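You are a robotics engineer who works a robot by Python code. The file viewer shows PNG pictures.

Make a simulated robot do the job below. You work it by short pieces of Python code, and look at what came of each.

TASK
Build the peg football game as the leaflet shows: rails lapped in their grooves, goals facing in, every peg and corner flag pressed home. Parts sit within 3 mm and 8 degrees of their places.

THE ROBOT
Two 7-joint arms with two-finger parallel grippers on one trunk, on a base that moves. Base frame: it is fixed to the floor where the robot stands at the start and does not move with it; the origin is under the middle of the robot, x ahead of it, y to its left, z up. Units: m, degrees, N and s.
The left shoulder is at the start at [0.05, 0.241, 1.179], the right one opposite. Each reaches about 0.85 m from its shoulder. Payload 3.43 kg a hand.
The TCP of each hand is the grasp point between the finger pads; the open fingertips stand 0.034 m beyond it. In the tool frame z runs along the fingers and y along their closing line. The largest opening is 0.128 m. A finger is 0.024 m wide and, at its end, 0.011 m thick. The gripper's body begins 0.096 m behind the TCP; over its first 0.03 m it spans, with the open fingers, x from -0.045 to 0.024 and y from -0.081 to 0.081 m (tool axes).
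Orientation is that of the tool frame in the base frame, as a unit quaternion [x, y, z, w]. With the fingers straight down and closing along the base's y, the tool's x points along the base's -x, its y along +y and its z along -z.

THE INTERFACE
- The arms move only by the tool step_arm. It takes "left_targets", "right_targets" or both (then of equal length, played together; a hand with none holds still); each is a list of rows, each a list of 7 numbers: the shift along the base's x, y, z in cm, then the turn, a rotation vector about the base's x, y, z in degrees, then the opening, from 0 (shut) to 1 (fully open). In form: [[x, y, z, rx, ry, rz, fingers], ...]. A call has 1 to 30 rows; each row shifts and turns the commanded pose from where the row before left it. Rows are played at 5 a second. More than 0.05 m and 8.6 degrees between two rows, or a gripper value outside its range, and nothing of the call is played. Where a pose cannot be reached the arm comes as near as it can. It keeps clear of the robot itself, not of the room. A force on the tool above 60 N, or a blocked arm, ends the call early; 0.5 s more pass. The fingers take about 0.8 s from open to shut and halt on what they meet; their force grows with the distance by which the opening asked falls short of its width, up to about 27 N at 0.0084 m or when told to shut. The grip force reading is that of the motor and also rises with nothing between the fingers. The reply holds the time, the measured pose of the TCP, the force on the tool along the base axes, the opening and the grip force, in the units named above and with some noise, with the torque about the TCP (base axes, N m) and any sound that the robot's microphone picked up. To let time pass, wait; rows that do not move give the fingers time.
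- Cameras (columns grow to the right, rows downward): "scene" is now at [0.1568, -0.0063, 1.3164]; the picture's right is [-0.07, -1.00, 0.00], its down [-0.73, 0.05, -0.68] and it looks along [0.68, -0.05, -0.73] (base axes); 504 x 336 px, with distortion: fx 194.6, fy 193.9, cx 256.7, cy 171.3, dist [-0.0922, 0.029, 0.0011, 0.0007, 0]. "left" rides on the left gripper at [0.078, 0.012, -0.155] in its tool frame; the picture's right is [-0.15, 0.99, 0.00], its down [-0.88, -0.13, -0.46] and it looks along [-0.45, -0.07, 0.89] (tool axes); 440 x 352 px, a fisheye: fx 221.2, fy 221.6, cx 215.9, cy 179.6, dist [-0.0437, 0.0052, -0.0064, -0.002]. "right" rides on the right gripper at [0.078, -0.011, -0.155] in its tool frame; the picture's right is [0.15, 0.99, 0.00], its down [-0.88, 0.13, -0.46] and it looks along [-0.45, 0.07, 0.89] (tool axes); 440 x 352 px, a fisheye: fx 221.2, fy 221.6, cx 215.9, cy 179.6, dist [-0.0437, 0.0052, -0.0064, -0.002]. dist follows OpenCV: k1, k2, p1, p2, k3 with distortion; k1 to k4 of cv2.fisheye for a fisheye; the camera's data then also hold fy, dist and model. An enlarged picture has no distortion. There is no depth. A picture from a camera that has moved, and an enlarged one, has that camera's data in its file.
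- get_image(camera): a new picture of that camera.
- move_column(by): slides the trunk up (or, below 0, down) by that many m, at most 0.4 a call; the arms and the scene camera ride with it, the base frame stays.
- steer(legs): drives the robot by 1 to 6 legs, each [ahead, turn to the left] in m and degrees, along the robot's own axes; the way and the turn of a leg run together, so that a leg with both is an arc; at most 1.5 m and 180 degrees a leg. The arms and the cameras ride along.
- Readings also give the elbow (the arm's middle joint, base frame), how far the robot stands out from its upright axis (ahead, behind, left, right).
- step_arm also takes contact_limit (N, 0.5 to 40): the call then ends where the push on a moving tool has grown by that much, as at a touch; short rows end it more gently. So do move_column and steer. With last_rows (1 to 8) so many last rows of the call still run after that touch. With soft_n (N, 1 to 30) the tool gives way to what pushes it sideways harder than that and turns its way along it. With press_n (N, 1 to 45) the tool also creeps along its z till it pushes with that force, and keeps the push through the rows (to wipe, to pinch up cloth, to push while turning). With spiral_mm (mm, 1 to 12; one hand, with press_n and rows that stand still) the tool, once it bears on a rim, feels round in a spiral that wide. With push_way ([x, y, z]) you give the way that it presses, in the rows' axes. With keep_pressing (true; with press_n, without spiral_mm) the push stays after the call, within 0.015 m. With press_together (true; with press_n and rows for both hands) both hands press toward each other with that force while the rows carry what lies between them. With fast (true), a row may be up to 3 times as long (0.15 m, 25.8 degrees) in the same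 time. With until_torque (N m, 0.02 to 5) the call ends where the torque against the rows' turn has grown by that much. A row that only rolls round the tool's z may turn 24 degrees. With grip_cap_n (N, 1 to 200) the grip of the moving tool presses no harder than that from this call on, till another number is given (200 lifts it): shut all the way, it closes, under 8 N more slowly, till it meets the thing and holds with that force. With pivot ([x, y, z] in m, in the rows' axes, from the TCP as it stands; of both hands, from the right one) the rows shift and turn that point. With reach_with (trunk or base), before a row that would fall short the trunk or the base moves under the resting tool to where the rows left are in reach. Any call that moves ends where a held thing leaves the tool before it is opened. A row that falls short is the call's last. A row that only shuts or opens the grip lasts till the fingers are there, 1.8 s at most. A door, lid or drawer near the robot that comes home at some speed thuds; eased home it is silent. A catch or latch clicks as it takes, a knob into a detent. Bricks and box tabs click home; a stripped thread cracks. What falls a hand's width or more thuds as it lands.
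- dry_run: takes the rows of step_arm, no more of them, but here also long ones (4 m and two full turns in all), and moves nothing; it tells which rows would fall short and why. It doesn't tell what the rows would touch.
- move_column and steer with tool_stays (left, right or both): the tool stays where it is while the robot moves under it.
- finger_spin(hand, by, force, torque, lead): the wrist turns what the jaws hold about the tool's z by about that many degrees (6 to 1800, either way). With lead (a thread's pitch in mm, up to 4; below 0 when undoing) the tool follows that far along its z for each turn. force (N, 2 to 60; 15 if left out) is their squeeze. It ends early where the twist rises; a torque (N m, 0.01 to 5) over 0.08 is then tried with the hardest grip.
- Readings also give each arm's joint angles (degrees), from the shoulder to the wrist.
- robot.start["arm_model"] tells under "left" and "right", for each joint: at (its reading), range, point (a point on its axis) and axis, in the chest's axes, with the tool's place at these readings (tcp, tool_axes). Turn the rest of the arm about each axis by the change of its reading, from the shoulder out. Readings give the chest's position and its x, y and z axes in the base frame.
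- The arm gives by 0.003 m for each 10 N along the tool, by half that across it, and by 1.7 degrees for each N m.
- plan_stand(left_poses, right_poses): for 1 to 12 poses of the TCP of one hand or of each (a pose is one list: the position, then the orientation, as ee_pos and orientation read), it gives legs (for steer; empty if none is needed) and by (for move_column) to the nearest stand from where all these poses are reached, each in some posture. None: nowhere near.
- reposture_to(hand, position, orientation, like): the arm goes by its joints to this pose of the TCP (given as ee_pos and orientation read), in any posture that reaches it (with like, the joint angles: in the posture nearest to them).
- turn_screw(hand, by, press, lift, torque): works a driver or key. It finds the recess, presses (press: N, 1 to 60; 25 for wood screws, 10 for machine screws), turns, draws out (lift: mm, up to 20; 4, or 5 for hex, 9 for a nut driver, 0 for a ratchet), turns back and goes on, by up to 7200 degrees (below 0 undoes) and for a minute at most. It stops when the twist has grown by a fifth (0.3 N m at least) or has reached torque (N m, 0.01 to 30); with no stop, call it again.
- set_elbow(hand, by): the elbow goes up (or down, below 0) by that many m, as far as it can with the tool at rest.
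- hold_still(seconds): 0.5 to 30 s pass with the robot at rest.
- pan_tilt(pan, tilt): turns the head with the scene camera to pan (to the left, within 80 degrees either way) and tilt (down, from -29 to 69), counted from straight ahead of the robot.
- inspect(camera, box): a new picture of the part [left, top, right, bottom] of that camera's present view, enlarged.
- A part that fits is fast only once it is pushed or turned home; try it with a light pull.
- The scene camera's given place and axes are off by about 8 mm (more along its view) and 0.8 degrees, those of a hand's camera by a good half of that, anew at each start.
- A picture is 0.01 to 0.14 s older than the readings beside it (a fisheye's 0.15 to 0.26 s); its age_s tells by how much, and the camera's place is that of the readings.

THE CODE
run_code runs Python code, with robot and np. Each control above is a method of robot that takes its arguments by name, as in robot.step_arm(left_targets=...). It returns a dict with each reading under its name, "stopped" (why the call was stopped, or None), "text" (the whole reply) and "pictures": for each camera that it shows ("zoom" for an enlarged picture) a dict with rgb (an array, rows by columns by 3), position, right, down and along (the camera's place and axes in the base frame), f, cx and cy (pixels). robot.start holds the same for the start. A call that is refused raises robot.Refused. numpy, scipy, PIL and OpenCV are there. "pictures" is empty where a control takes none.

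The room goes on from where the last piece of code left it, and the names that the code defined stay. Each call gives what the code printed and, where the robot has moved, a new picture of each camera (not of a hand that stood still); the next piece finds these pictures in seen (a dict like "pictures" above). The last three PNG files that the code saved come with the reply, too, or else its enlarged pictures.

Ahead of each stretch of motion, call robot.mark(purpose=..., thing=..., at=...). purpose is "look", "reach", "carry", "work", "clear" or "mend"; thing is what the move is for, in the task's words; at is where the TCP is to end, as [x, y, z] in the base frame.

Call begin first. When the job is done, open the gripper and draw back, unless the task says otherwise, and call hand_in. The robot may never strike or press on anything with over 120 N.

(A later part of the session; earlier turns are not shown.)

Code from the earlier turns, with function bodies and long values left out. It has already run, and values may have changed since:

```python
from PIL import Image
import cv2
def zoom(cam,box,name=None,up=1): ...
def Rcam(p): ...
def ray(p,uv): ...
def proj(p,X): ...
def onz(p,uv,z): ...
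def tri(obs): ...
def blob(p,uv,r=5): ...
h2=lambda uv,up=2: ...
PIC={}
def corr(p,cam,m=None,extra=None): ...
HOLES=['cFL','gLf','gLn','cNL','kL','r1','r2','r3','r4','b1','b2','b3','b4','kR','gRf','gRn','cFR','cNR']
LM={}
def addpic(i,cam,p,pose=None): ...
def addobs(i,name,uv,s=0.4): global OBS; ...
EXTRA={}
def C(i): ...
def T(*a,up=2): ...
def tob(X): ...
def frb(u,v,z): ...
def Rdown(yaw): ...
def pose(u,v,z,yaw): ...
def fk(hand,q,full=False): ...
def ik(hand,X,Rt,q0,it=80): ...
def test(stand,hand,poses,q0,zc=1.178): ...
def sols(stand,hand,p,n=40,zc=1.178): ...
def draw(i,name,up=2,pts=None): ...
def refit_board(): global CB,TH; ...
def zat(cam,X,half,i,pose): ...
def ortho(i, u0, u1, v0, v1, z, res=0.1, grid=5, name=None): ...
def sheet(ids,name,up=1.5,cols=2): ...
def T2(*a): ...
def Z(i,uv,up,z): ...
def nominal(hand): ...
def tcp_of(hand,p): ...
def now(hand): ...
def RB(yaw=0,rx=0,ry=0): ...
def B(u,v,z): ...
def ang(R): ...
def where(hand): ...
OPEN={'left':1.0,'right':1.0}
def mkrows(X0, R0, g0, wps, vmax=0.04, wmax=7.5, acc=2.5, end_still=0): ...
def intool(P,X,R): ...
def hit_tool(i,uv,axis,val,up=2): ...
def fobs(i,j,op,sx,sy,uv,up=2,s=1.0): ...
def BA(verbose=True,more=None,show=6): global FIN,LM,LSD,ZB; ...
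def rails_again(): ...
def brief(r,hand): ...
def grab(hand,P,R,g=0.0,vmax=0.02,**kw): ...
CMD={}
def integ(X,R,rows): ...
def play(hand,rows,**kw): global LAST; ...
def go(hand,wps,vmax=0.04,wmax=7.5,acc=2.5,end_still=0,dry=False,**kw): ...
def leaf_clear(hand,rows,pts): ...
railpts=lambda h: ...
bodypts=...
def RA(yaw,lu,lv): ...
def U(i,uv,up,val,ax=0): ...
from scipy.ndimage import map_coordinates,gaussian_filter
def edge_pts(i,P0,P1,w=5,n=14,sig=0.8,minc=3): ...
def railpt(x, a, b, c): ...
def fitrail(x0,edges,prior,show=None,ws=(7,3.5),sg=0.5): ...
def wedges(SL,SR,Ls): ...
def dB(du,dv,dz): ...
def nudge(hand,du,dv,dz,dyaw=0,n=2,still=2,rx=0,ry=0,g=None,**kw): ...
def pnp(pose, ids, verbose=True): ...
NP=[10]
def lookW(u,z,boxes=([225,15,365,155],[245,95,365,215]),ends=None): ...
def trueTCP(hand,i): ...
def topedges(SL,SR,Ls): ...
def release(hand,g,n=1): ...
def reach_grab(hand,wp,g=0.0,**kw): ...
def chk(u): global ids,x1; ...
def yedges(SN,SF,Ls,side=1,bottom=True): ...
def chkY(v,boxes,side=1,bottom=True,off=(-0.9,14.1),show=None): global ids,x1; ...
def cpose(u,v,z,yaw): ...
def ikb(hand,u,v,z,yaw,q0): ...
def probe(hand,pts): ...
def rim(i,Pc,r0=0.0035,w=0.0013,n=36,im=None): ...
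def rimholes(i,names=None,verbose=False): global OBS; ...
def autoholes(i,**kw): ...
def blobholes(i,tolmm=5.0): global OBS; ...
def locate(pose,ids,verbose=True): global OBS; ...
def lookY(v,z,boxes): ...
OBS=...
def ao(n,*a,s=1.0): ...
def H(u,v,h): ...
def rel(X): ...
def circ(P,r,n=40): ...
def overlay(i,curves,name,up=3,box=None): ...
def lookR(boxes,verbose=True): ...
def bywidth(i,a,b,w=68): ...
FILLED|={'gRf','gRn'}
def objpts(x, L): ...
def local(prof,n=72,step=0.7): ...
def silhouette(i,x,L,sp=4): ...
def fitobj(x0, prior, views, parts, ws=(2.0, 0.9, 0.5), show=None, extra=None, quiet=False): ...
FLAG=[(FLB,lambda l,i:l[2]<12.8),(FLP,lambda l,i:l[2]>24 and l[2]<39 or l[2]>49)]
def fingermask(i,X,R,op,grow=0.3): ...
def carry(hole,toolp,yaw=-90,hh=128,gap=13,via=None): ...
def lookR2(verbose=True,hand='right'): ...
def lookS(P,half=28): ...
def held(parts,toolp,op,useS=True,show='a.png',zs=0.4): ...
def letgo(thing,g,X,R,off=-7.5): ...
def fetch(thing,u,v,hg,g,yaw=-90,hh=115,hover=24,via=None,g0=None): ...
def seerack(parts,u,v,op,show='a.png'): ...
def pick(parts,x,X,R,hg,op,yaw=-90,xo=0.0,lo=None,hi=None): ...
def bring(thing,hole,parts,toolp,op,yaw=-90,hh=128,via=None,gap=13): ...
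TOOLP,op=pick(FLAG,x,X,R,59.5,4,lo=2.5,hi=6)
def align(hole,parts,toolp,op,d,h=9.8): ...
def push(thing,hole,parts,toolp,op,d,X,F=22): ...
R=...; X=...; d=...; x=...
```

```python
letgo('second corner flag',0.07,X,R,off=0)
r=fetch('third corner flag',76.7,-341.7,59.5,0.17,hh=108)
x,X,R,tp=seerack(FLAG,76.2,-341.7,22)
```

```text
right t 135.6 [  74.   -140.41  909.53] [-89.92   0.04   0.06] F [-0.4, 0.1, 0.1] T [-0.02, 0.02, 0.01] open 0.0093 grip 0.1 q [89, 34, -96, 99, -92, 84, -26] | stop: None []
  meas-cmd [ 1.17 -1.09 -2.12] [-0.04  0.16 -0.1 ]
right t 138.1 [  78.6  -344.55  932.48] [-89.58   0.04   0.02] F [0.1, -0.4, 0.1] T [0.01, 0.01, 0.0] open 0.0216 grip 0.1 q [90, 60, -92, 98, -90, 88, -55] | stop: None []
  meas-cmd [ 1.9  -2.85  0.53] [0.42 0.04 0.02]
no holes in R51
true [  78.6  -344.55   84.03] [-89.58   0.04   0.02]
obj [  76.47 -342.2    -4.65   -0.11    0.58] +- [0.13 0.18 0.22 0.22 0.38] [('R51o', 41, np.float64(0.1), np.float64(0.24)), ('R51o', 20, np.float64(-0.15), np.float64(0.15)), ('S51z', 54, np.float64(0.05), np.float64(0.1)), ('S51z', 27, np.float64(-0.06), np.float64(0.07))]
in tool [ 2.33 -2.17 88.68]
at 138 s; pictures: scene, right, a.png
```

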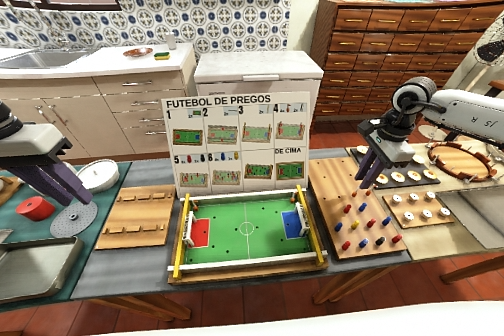

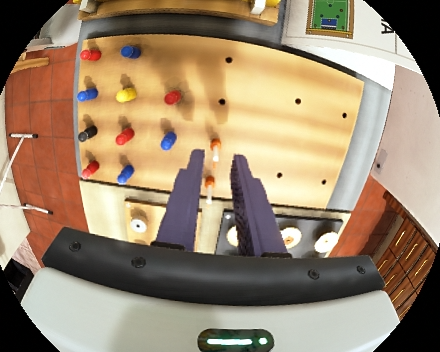

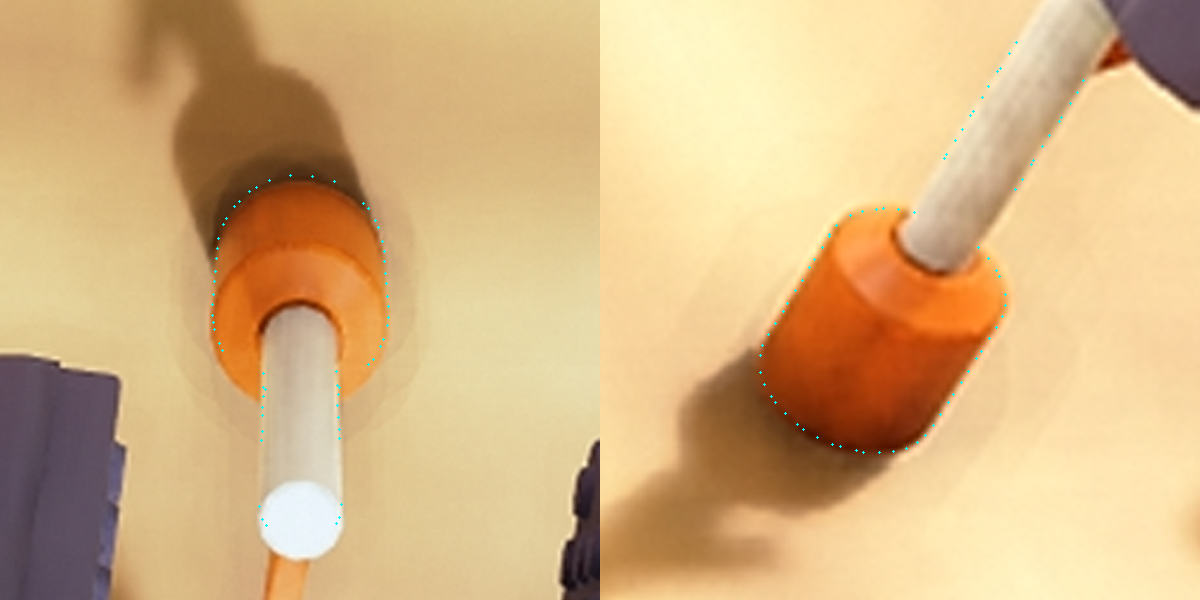

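```python
def blobholes(i,tolmm=5.0):
    global OBS
    q=C(i); p=PIC[i][1]; H_,W=p['rgb'].shape[:2]; n=0
    for k in HOLES:
        if k in FILLED: continue
        dep=(LM[k]-q['position'])@q['along']
        if dep<0.05: continue
        uv=proj(q,LM[k])[0]; pm=q['f']/dep/1000; r=int(3.4*pm*1.4+2)
        if not(r+2<uv[0]<W-r-2 and r+2<uv[1]<H_-r-2): continue
        with np.errstate(all='ignore'):
            try: c=blob(p,blob(p,uv,r+3),r)
            except Exception: continue
        if not np.all(np.isfinite(c)) or np.linalg.norm(c-uv)>tolmm*pm: continue
        x=rim(i,onz(q,c,LM[k][2])[0])
        if x is None or x[2]<0.8 or x[3]<45 or not 3.0<x[1]<3.9: continue
        addobs(i,k,proj(q,x[0])[0],max(0.2,0.06*pm)); n+=1
    return n
def addrack(name,u,v):
    k='S%d'%NP[0]; zat('scene',H(u,v,-4.3),28,'tmpS',k); x=rim('tmpS',H(u,v,-4.3))
    if x is None or x[2]<0.75: print(name,'not seen',x); return
    LM[name]=x[0]; print(name,rel(x[0]),round(x[1],2),round(x[2],2))
    if name not in HOLES: HOLES.append(name)
for n,u,v in (('hF1',76.2,-245.7),('hF2',76.2,-293.7),('hG1n',161.3,-275.4),('hG1f',229.5,-275.4),('hG2n',161.3,-370.6),('hG2f',229.5,-370.6)): addrack(n,u,v)
x,X,R,tp=seerack(FLAG,76.2,-341.7,22)
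```

```text
hF1 [  76.15 -245.52   -4.3 ] 3.7 1.0
hF2 [  75.94 -293.43   -4.3 ] 3.71 1.0
hG1n [ 161.03 -275.44   -4.3 ] 3.65 1.0
hG1f [ 229.29 -275.38   -4.3 ] 3.65 1.0
hG2n [ 161.11 -370.37   -4.3 ] 3.65 1.0
hG2f [ 228.91 -370.4    -4.3 ] 3.66 0.92
R52 6 extra [-0.68 -0.58  1.55  0.2   0.07  0.14] rms 1.8
true [  78.09 -344.28   82.11] [-89.67   0.13   0.23]
obj [  75.99 -341.47   -4.04   -0.06    0.18] +- [0.09 0.12 0.2  0.14 0.17] [('R52o', 52, np.float64(-0.04), np.float64(0.09)), ('R52o', 27, np.float64(-0.07), np.float64(0.07)), ('S52z', 55, np.float64(0.09), np.float64(0.13)), ('S52z', 26, np.float64(-0.04), np.float64(0.06))]
in tool [ 2.47 -2.29 86.15]
at 138 s; pictures: a.png
```

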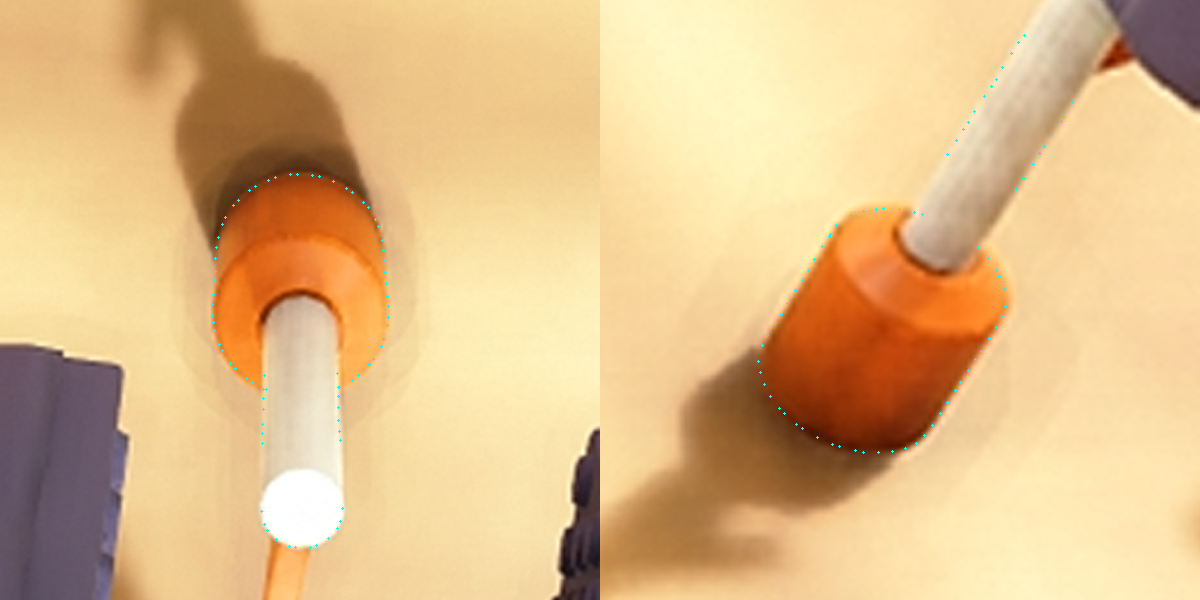

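```python
TOOLP,op=pick(FLAG,x,X,R,60,4,lo=2.5,hi=6)
x,X,R,tp,d=bring('third corner flag, to the near left corner','cNL',FLAG,TOOLP,op,hh=131,gap=12)
```

```text
right t 139.9 [  75.24 -339.98  910.14] [-90.06   0.1   -0.08] F [-0.2, 0.0, -0.5] T [0.01, 0.0, 0.01] open 0.0033 grip 26.8 q [88, 60, -93, 98, -92, 85, -54] | stop: None []
  meas-cmd [-1.3   1.49  1.68] [-0.06  0.1  -0.08]
R53 6 extra [-0.01 -0.01  0.92  0.16  0.06  0.11] rms 1.58
true [  75.42 -339.94   60.64] [-90.13   0.18   0.09]
obj [  75.3  -341.47   -4.06   -0.11   -0.19] +- [0.12 0.15 0.33 0.65 0.84] [('R53o', 21, np.float64(-0.01), np.float64(0.02)), ('S53z', 40, np.float64(0.17), np.float64(0.17))]
in tool [-1.63 -0.32 64.69]
right t 144.0 [-71.32 143.42 925.91] [-90.15  -0.38  -0.35] F [0.2, 0.7, 0.2] T [0.01, -0.02, 0.01] open 0.0033 grip 27.1 q [93, -14, -95, 88, -86, 84, 9] | stop: None []
  meas-cmd [0.32 0.55 0.77] [-0.15 -0.38 -0.35]
R54 2 extra [-0.03 -0.38 -0.04  0.01 -0.02  0.05] rms 0.18
true [-71.45 143.8   77.3 ] [-90.2   -0.37  -0.34]
obj [-72.46 141.52  11.     0.41   0.24] +- [0.09 0.08 0.24 0.79 0.77] [('R54o', 23, np.float64(0.01), np.float64(0.07)), ('S54z', 24, np.float64(-0.01), np.float64(0.09))]
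in tool [-1.89 -0.56 66.32]
to hole [  0.27  -0.28 -11.01]
at 144 s; pictures: scene, right, b.png, a.png
```

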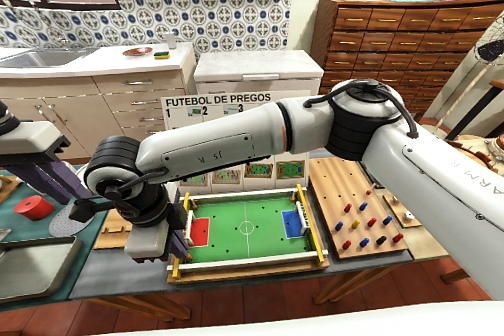

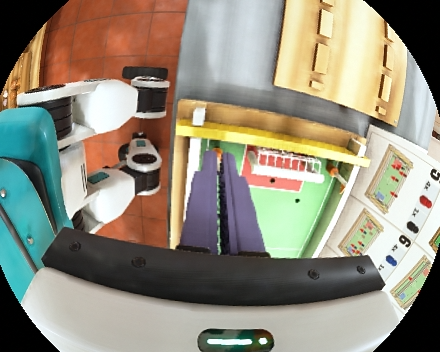

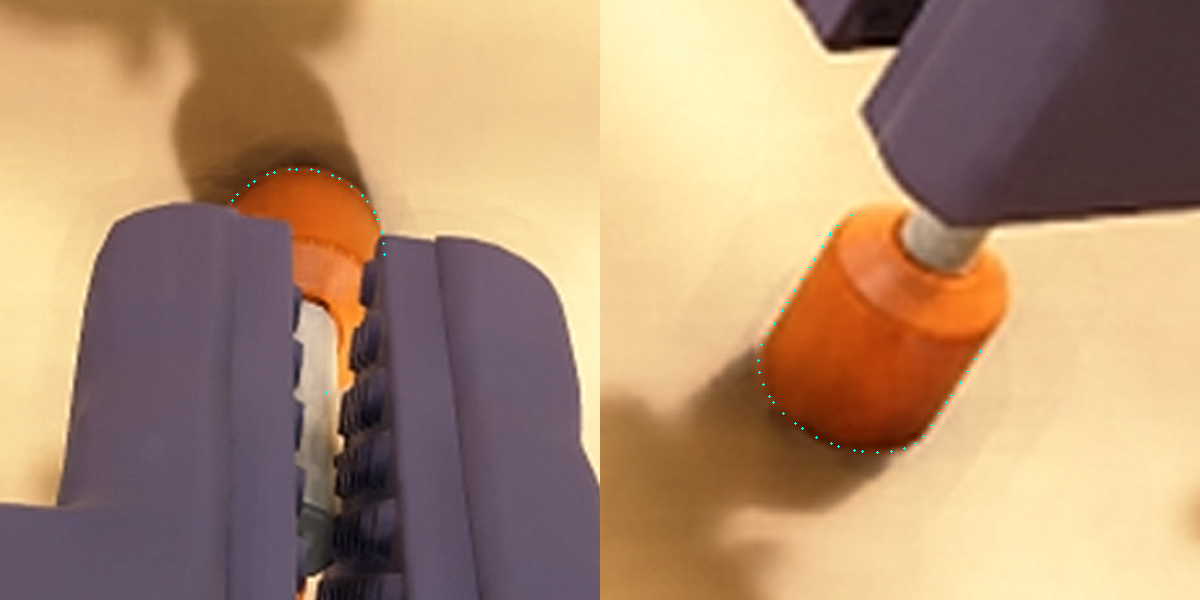

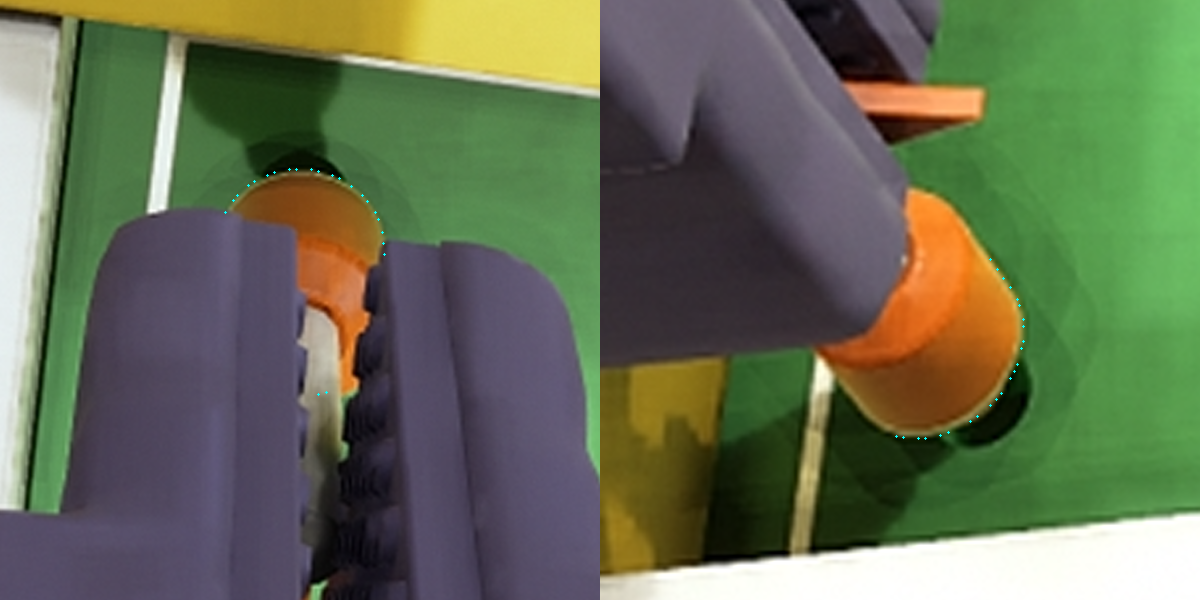

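```python
x,X,R,d,ok=push('the third corner flag','cNL',FLAG,TOOLP,op,d,X,F=20)
assert ok and abs(d[2])<1.2
letgo('third corner flag',0.07,X,R,off=0)
r=fetch('fourth corner flag',76.5,-388.5,59.5,0.17,hh=108)
addrack('hF3',76,-341.5)
x,X,R,tp=seerack(FLAG,76.0,-389.5,22)
```

```text
right t 147.1 [-71.72 143.84 914.85] [-90.14   0.12  -0.31] F [-0.2, 0.8, 1.2] T [0.05, -0.01, 0.01] open 0.0033 grip 27.3 q [92, -14, -97, 88, -88, 83, 10] | stop: stopped in row 12 (right hand): the force on the tool changed by as much as was asked; the commanded pose now lies on the row's line, as far along as the tool got ['heard: snap', "stopped in row 12 (right hand): the force on the tool changed by as much as was asked; the commanded pose now lies on the row's line, as far along as the tool got"]
  (command re-read)
R55 3 extra [-0.24 -0.46  0.57  0.04 -0.05  0.02] rms 0.35
true [-72.14 144.03  65.62] [-90.18   0.08  -0.27]
obj [-72.45 141.54   0.08   0.01   0.35] +- [0.15 0.1  0.28 0.84 0.83] [('R55o', 20, np.float64(-0.01), np.float64(0.09)), ('S55z', 15, np.float64(-0.05), np.float64(0.24))]
in tool [-2.18 -0.39 65.55]
to hole [ 0.26 -0.3  -0.09] SNAP
right t 147.8 [-73.75 142.04 914.81] [-90.18   0.01  -0.37] F [0.8, -0.3, 0.1] T [0.01, 0.02, -0.02] open 0.0093 grip 0.1 q [92, -13, -97, 88, -88, 83, 10] | stop: None []
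  meas-cmd [-2.04 -1.8  -0.04] [-0.04 -0.11 -0.06]
right t 151.7 [  77.84 -391.68  931.77] [-90.06  -0.11  -0.21] F [-0.3, -0.6, -0.2] T [0.0, 0.0, 0.0] open 0.0214 grip 0.1 q [91, 64, -95, 94, -90, 87, -62] | stop: None []
  meas-cmd [ 1.34 -3.18 -0.19] [-0.06 -0.11 -0.21]
hF3 [  75.78 -341.64   -4.3 ] 3.69 1.0
R56 7 extra [-0.02  0.3   2.92  0.18  0.1  -0.01] rms 2.18
true [  78.29 -392.76   80.61] [-90.    -0.05  -0.03]
obj [  75.99 -389.58   -4.     -0.06    0.25] +- [0.09 0.13 0.22 0.15 0.19] [('R56o', 51, np.float64(-0.04), np.float64(0.08)), ('R56o', 27, np.float64(-0.09), np.float64(0.09)), ('S56z', 54, np.float64(0.14), np.float64(0.19)), ('S56z', 30, np.float64(-0.06), np.float64(0.12))]
in tool [ 3.21 -2.23 84.62]
at 152 s; pictures: scene, right, c.png, a.png
```

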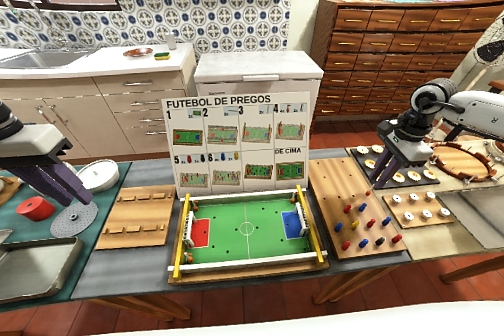

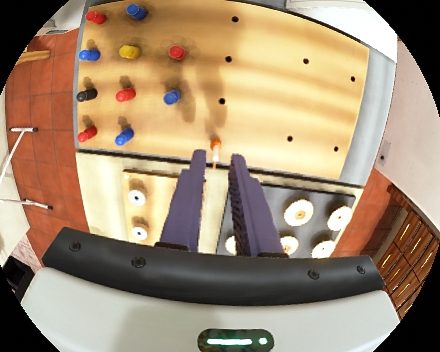

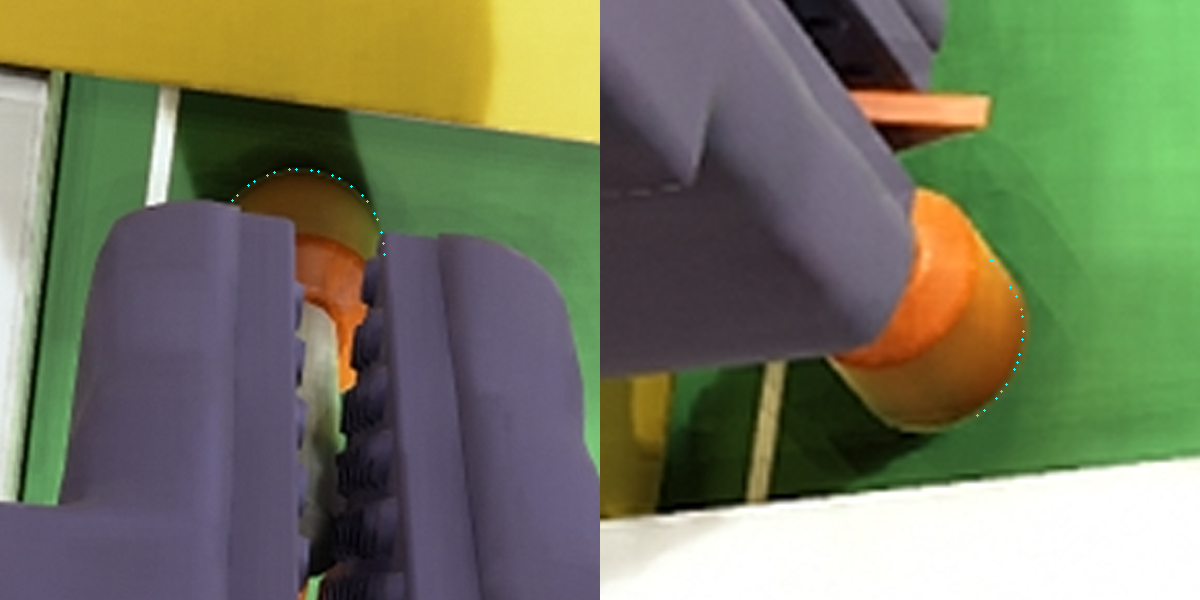

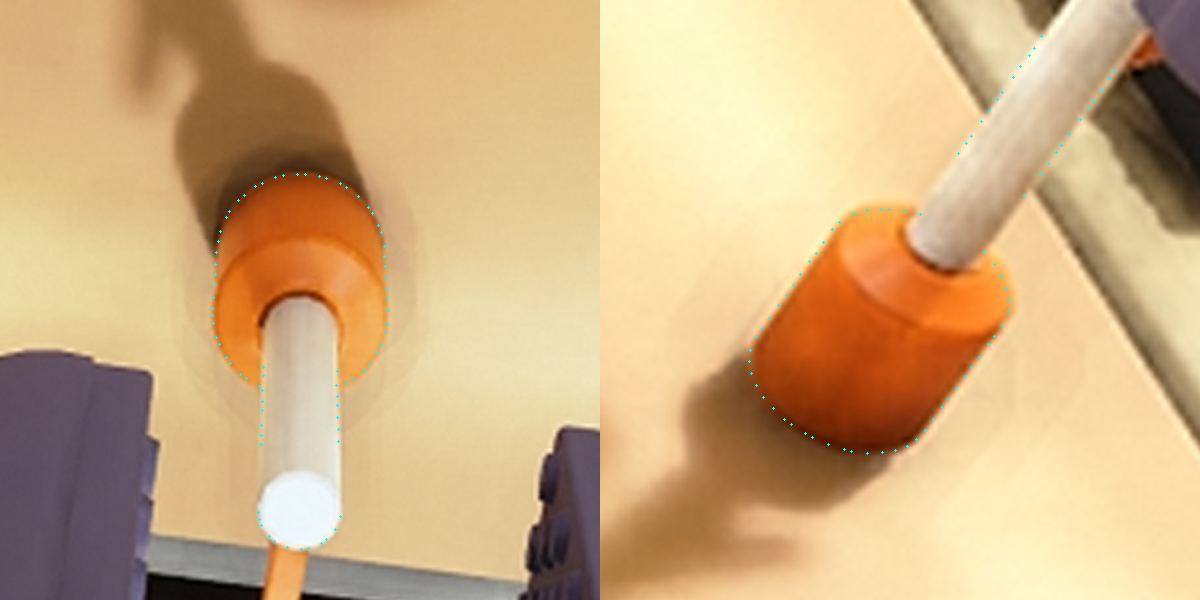

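```python
TOOLP,op=pick(FLAG,x,X,R,59,4,lo=2.5,hi=6)
x,X,R,tp,d=bring('fourth corner flag, to the near right corner','cNR',FLAG,TOOLP,op,hh=122,gap=12)
```

```text
right t 153.5 [  74.86 -388.55  908.5 ] [-89.94   0.05  -0.29] F [0.2, 0.0, 0.2] T [-0.02, -0.06, -0.03] open 0.0039 grip 26.9 q [89, 64, -95, 94, -91, 84, -62] | stop: None []
  meas-cmd [-1.68  1.03  1.05] [ 0.06  0.05 -0.29]
R57 7 extra [0.14 0.7  1.49 0.3  0.02 0.08] rms 2.1
true [  75.13 -389.02   58.63] [-90.01   0.06   0.01]
obj [  75.03 -389.51   -3.74   -0.11   -0.19] +- [0.11 0.16 0.29 0.66 0.87] [('R57o', 21, np.float64(-0.0), np.float64(0.05)), ('S57z', 40, np.float64(0.18), np.float64(0.18))]
in tool [-0.5  -0.16 62.37]
right t 156.6 [ -71.38 -137.24  925.58] [-90.05  -0.17  -0.23] F [-0.8, -0.6, 0.0] T [0.0, -0.01, 0.0] open 0.0039 grip 26.9 q [91, 42, -96, 131, -93, 86, -2] | stop: None []
  (command re-read)
R58 10 extra [0.4  1.   1.38 0.15 0.05 0.05] rms 0.74
true [ -70.69 -138.27   76.14] [-90.08  -0.13  -0.07]
obj [ -71.47 -139.22   12.32    0.03    0.07] +- [0.17 0.23 0.76 0.85 0.8 ] [('R58o', 22, np.float64(0.11), np.float64(0.14)), ('S58z', 9, np.float64(-0.02), np.float64(0.03))]
in tool [-0.87 -0.64 63.82]
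to hole [ -0.68  -2.05 -12.35]
at 157 s; pictures: scene, right, b.png, a.png
```

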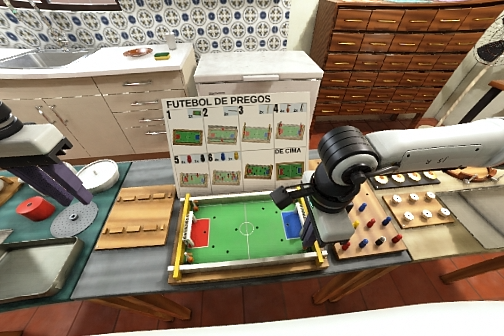

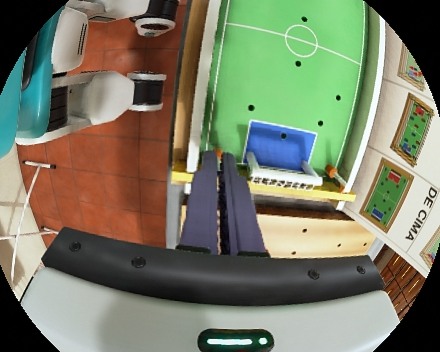

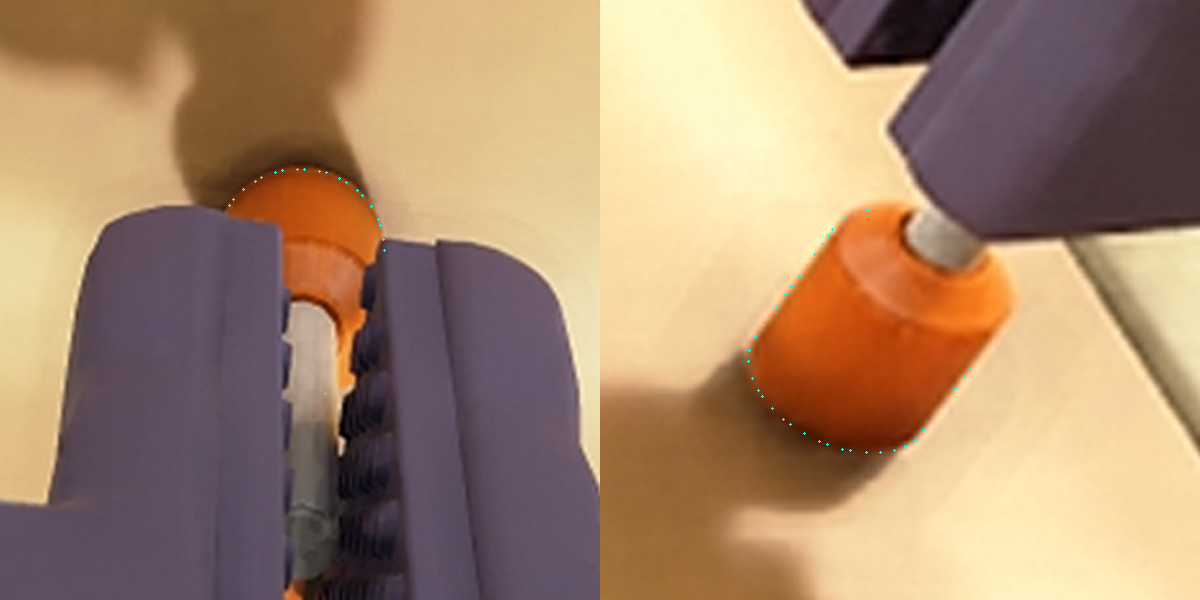

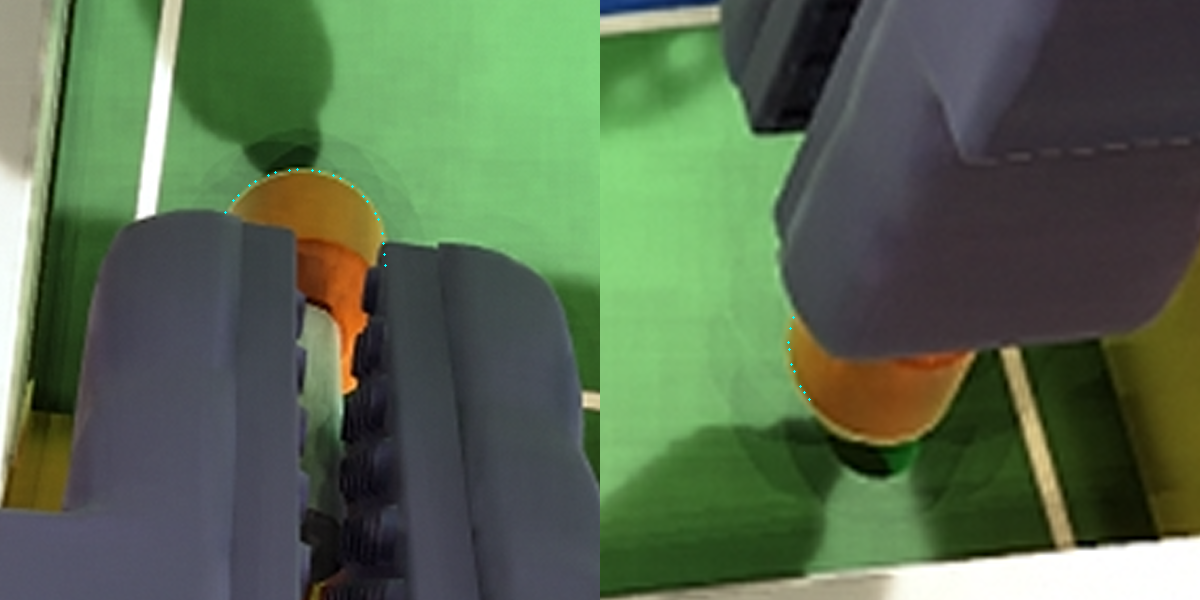

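```python
TOOLP=np.array([-0.8,-0.55,63.5])
x,X,R,tp,d=align('cNR',FLAG,TOOLP,op,d)
if np.hypot(d[0],d[1])<0.9: x,X,R,d,ok=push('the fourth corner flag','cNR',FLAG,TOOLP,op,d,X,F=20)
```

```text
right t 157.5 [ -71.6  -141.45  923.51] [-90.04  -0.09  -0.24] F [-0.6, -0.3, 0.0] T [-0.03, -0.01, -0.01] open 0.0039 grip 26.3 q [91, 43, -96, 132, -93, 86, -3] | stop: None []
  meas-cmd [ 0.46 -2.16  0.48] [ 0.01  0.08 -0.01]
R59 10 extra [ 0.28 -0.99  1.93  0.1   0.05  0.04] rms 0.62
true [ -71.24 -141.12   72.74] [-90.06  -0.04  -0.13]
obj [ -71.7  -143.43    4.88   -0.03    0.14] +- [0.18 0.3  1.19 0.83 0.8 ] [('R59o', 22, np.float64(-0.06), np.float64(0.13)), ('S59z', 7, np.float64(0.4), np.float64(0.4))]
in tool [-2.16 -0.41 67.87]
to hole [-0.45  2.16 -4.91]
at 158 s; pictures: scene, right, a.png
```

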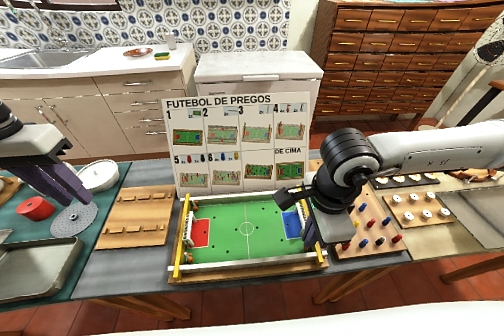

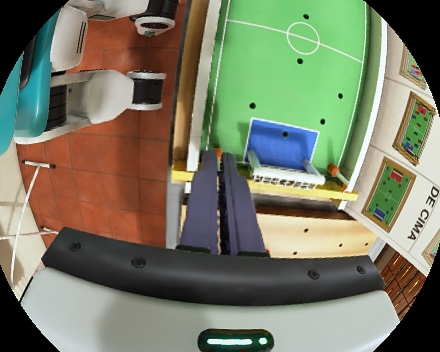

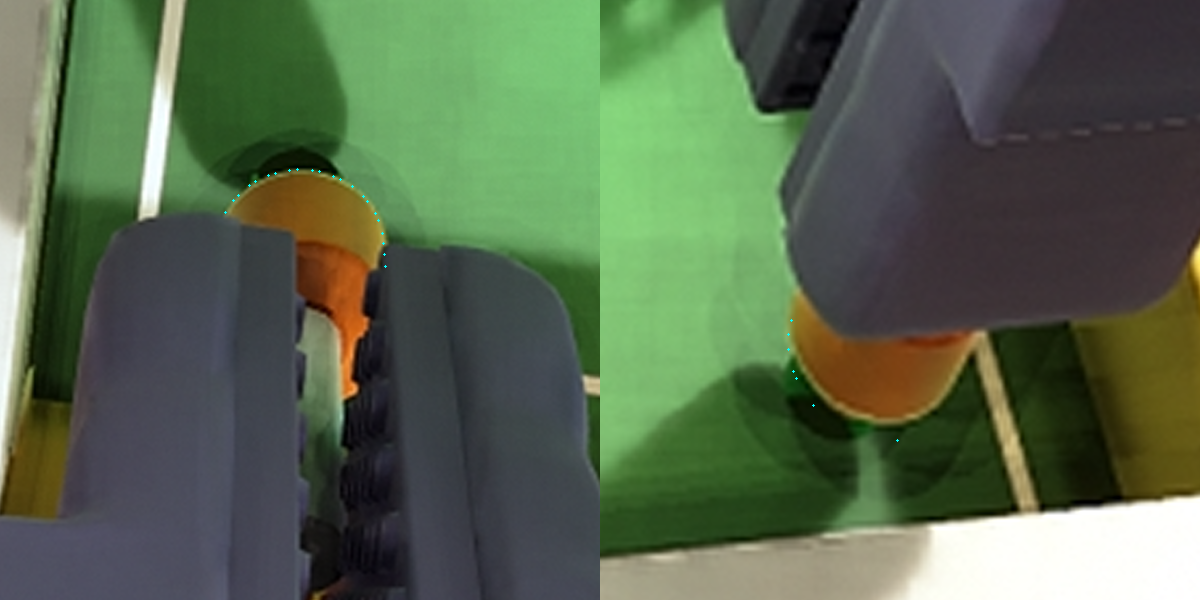

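```python
i,s='R59o','S59z'; P=X+R.apply(TOOLP/1000); print(rel(P), EXTRA['S59'],[o[1] for o in OBS if o[0].startswith('S59')])
cs=[circ(P,6),circ(LM['cNR'],3.4)]
c=(proj(C(s),P)[0]*6).astype(int); bx=(c[0]-300,c[1]-300,c[0]+300,c[1]+300)
m=cv2.resize(fingermask(s,X,R,op,1)*255,None,fx=6,fy=6)[bx[1]:bx[3],bx[0]:bx[2]]
a=overlay(s,cs,None,6,bx); b=a.copy(); b[m>0]//=2
Image.fromarray(np.hstack([a,b])).save('a.png')
```

```text
[ -71.83 -142.06    9.24] [ 0.2648 -0.8384  0.0216  0.0598  0.1285 -0.0279] ['b4', 'kL', 'r1', 'r2', 'r3', 'b1', 'b2', 'r3', 'r4', 'b2', 'b3', 'b4', 'kR']
at 158 s; pictures: a.png
```

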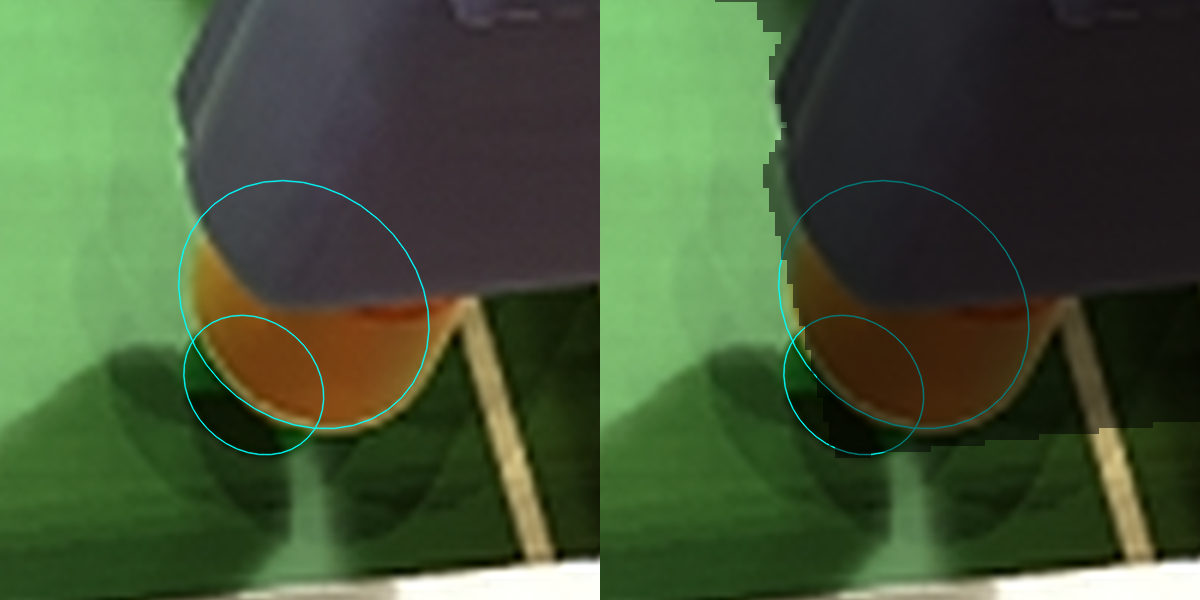

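```python
def fingermask(i,X,R,op,grow=0.3):
    q=C(i); h,w=PIC[i][1]['rgb'].shape[:2]; m=np.zeros((h,w),np.uint8); g=grow; bx=[]
    for s in (-1,1):
        bx+=[((-13-g,11.1+g),(s*(op/2+3.2-g)-.3,s*(op/2+9+g)-.3),(8,34+g)),((-13-g,11.1+g),(s*(op/2+3.2-g)-.3,s*(op/2+12.5+g)-.3),(8,28+g)),((-13-g,10.5+g),(s*(op/2-g)-.3,s*(op/2+5)),(-96,30+g)),((-14-g,12+g),(s*(op/2+3-g),s*(op/2+16+g)),(-96,2+g))]
    for b in bx:
        P=X+R.apply(np.array([[x,y,z] for x in b[0] for y in b[1] for z in b[2]])/1000)
        if (((P-q['position'])@q['along'])<0.005).any(): continue
        cv2.fillConvexPoly(m,cv2.convexHull(np.clip(proj(q,P),-5000,5000).astype(np.int32)),1)
    return m
x,X,R,tp,i,s=held(FLAG,TOOLP,op,zs=0.4); d=(rel(LM['cNR'])-x[:3]).round(2); print('to hole',d)
m=cv2.resize(fingermask(s,X,R,op,1)*255,None,fx=2,fy=2); a=overlay(s,[],None,2); a[m>0]//=2; Image.fromarray(a).save('b.png')
assert np.hypot(d[0],d[1])<1.4 and -11<d[2]<-7.5
x,X,R,d,ok=push('the fourth corner flag','cNR',FLAG,TOOLP,op,d,X,F=20)
```

```text
R60 10 extra [ 0.28 -1.    1.93  0.1   0.05  0.04] rms 0.62
true [ -71.24 -141.12   72.74] [-90.06  -0.04  -0.13]
obj [ -71.79 -142.65    7.84    0.08    0.03] +- [0.21 0.3  0.69 0.81 0.85] [('R60o', 22, np.float64(-0.16), np.float64(0.21)), ('S60z', 20, np.float64(0.01), np.float64(0.08))]
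in tool [-1.39 -0.5  64.9 ]
to hole [-0.36  1.38 -7.87]
Traceback (most recent call last):
  File "code98", line 13, in <module>
    assert np.hypot(d[0],d[1])<1.4 and -11<d[2]<-7.5
           ^^^^^^^^^^^^^^^^^^^^^^^^^^^^^^^^^^^^^^^^^
AssertionError
at 158 s; pictures: a.png, b.png
```

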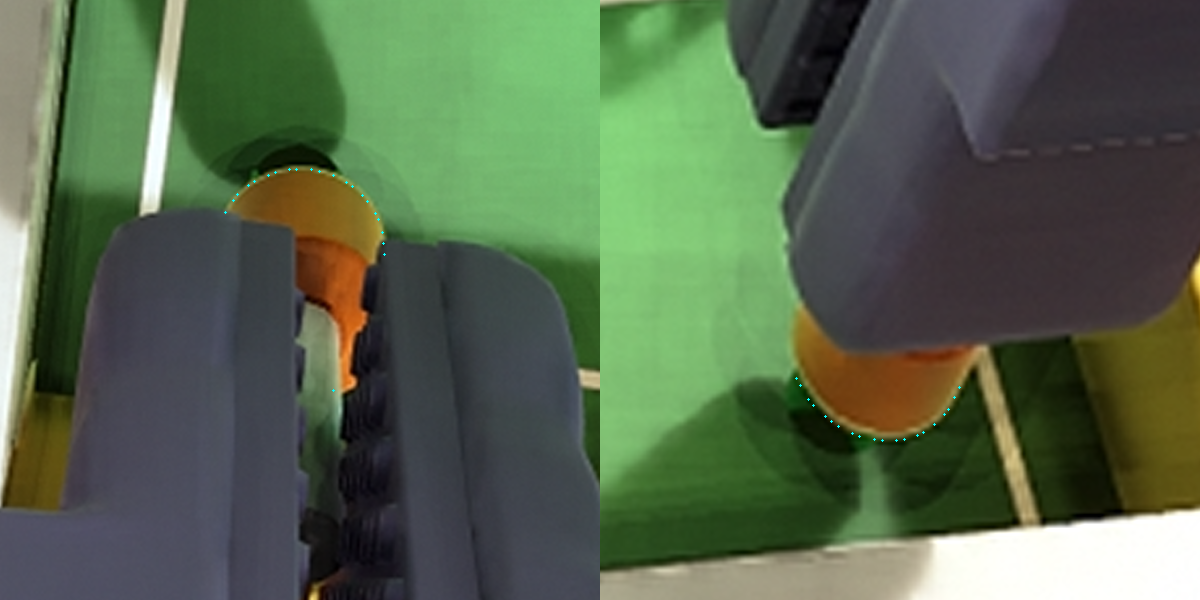

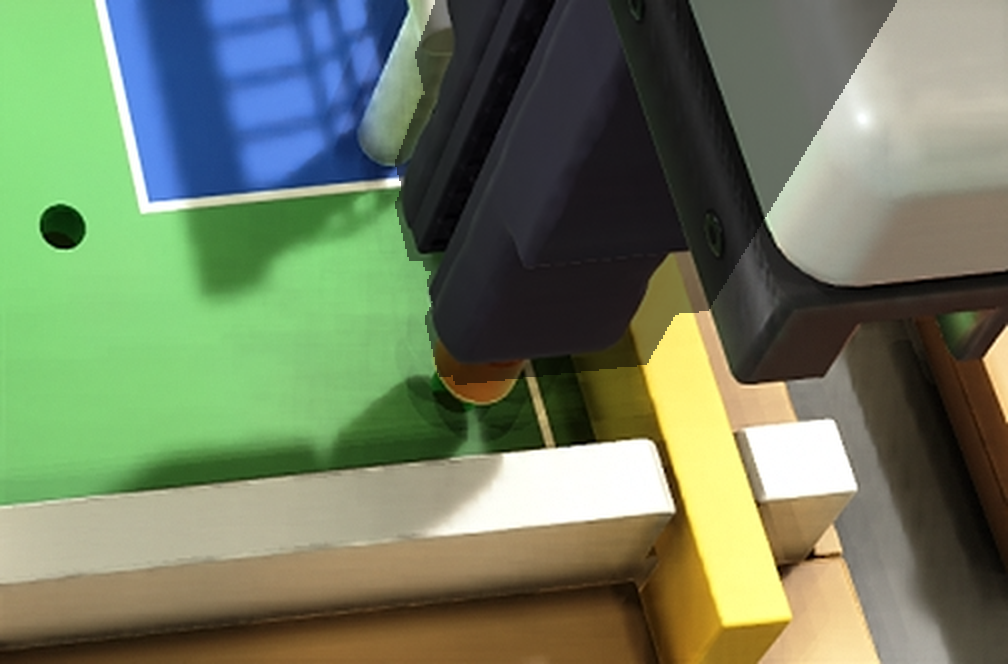

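```python
def push(thing,hole,parts,toolp,op,d,X,F=20):
    robot.mark(purpose='work',thing='press '+thing+' home',at=list(X+dB(*d)))
    g=OPEN['right']; n=int(np.ceil((-d[2]+10)/2.0)); big=np.hypot(d[0],d[1])>0.8
    rows=[[*map(float,dB(0.85*d[0],0.85*d[1],0 if big else -1.0)*100),0,0,0,g]]+([[0,0,-0.1,0,0,0,g]] if big else [])+[[0,0,-0.2,0,0,0,g]]*n
    r=play('right',rows,contact_limit=F); FILLED.add(hole)
    x,X,R,tp,i,s=held(parts,toolp,op,zs=1.5,show='c.png'); d=(rel(LM[hole])-x[:3]).round(2); print('to hole',d,'SNAP' if 'snap' in r['text'] else 'no snap')
    return x,X,R,d,'snap' in r['text']
x,X,R,d,ok=push('the fourth corner flag','cNR',FLAG,TOOLP,op,np.array([-0.3,1.25,-8.8]),X,F=20)
```

```text
right t 160.6 [ -70.82 -139.93  911.63] [-89.99  -0.05  -0.03] F [-0.1, 1.6, 1.4] T [0.12, -0.05, 0.0] open 0.0039 grip 27.5 q [89, 42, -97, 131, -95, 85, -2] | stop: stopped in row 12 (right hand): the force on the tool changed by as much as was asked; the commanded pose now lies on the row's line, as far along as the tool got ['heard: snap', "stopped in row 12 (right hand): the force on the tool changed by as much as was asked; the commanded pose now lies on the row's line, as far along as the tool got"]
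  (command re-read)
R61 10 extra [-0.52  0.04  0.38 -0.   -0.07 -0.05] rms 0.58
true [ -71.5  -140.25   62.85] [-89.98  -0.13  -0.04]
obj [ -72.18 -141.21    0.48    0.26    0.05] +- [0.14 0.18 0.54 0.89 0.8 ] [('R61o', 19, np.float64(-0.08), np.float64(0.09)), ('S61z', 19, np.float64(0.07), np.float64(0.08))]
in tool [-0.92 -0.54 62.37]
to hole [ 0.03 -0.06 -0.51] SNAP
at 161 s; pictures: scene, right, c.png
```

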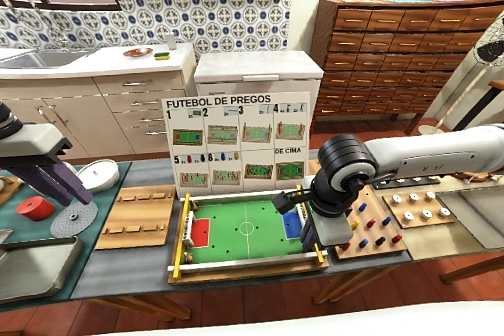

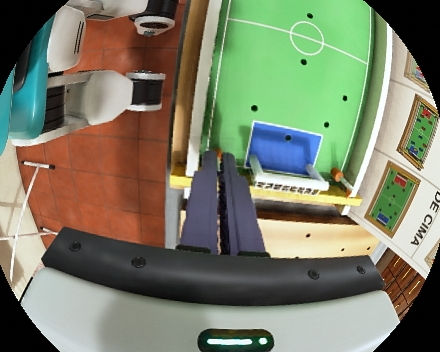

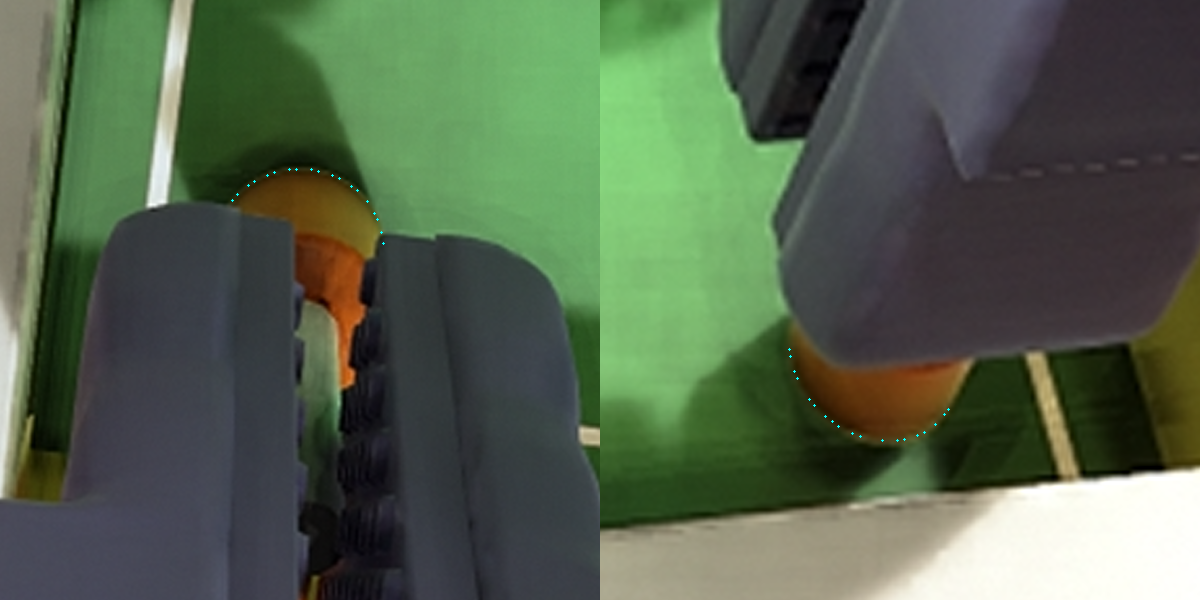

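```python
def ridge(i,pts,nrm,w=2.6,im=None):
    # pts (n,2) mm on the board, nrm (n,2): offset of a white line's middle along nrm
    q=C(i); im=gaussian_filter(PIC[i][1]['rgb'].astype(float),(.5,.5,0)).min(2) if im is None else im; h,W=im.shape; s=np.linspace(-w,w,53); out=[]
    for p,n in zip(pts,nrm):
        t=np.array([-n[1],n[0]]); P=(p+s[:,None,None]*n+np.array([-.6,0,.6])[None,:,None]*t).reshape(-1,2)
        X=objpts(np.zeros(5),np.c_[P,np.zeros(len(P))])
        if ((X-q['position'])@q['along']).min()<0.05: out.append(np.nan); continue
        uv=proj(q,X)
        if uv.min()<1 or uv[:,0].max()>W-2 or uv[:,1].max()>h-2: out.append(np.nan); continue
        pr=map_coordinates(im,[uv[:,1],uv[:,0]],order=1).reshape(53,3).mean(1); j=pr.argmax(); pk=pr[j]; lo,hi=pr[:j+1].min(),pr[j:].min()
        if pk<1.3*max(lo,hi)+8 or j<5 or j>47: out.append(np.nan); continue
        a=np.where(pr[:j+1]<(pk+lo)/2)[0][-1]; b=j+np.where(pr[j:]<(pk+hi)/2)[0][0]
        sa=np.interp((pk+lo)/2,pr[a:a+2],s[a:a+2]); sb=np.interp(-(pk+hi)/2,-pr[b-1:b+1],s[b-1:b+1])
        out.append((sa+sb)/2 if 1.0<sb-sa<2.5 else np.nan)
    return np.array(out)
def seg(a,b,n=12):
    a,b=np.array(a,float),np.array(b,float); d=(b-a)/np.linalg.norm(b-a); return np.linspace(a,b,n),np.tile([-d[1],d[0]],(n,1))
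Image.fromarray(ortho('S1',-100,100,-170,170,ZB,0.25,grid=10)).save('a.png')
for i in ('S1','L1','S29','L4','L25h0'):
    o=[]
    for nm,(p,n) in dict(far=seg((82.7,-140),(82.7,140)),near=seg((-82.7,-140),(-82.7,140)),mid=seg((-80,0),(80,0)),left=seg((-80,152.7),(80,152.7)),right=seg((-80,-152.7),(80,-152.7))).items():
        o.append((nm,np.nanmedian(np.r_[np.nan,ridge(i,p,n)]).round(2)))
    print(i,o)
NP[0]+=1; s=lookS(H(-28.6,-317,10),28); draw(s,'b.png',3)
```

```text
S1 [('far', np.float64(-0.18)), ('near', np.float64(-0.05)), ('mid', np.float64(-0.01)), ('left', np.float64(0.19)), ('right', np.float64(-0.12))]
code100:23: RuntimeWarning: All-NaN slice encountered
  o.append((nm,np.nanmedian(np.r_[np.nan,ridge(i,p,n)]).round(2)))
L1 [('far', np.float64(nan)), ('near', np.float64(nan)), ('mid', np.float64(nan)), ('left', np.float64(nan)), ('right', np.float64(nan))]
S29 [('far', np.float64(-0.15)), ('near', np.float64(nan)), ('mid', np.float64(-0.03)), ('left', np.float64(0.23)), ('right', np.float64(-0.08))]
L4 [('far', np.float64(nan)), ('near', np.float64(0.18)), ('mid', np.float64(0.06)), ('left', np.float64(nan)), ('right', np.float64(-0.08))]
L25h0 [('far', np.float64(nan)), ('near', np.float64(0.03)), ('mid', np.float64(0.22)), ('left', np.float64(nan)), ('right', np.float64(-0.03))]
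at 161 s; pictures: a.png, b.png
```

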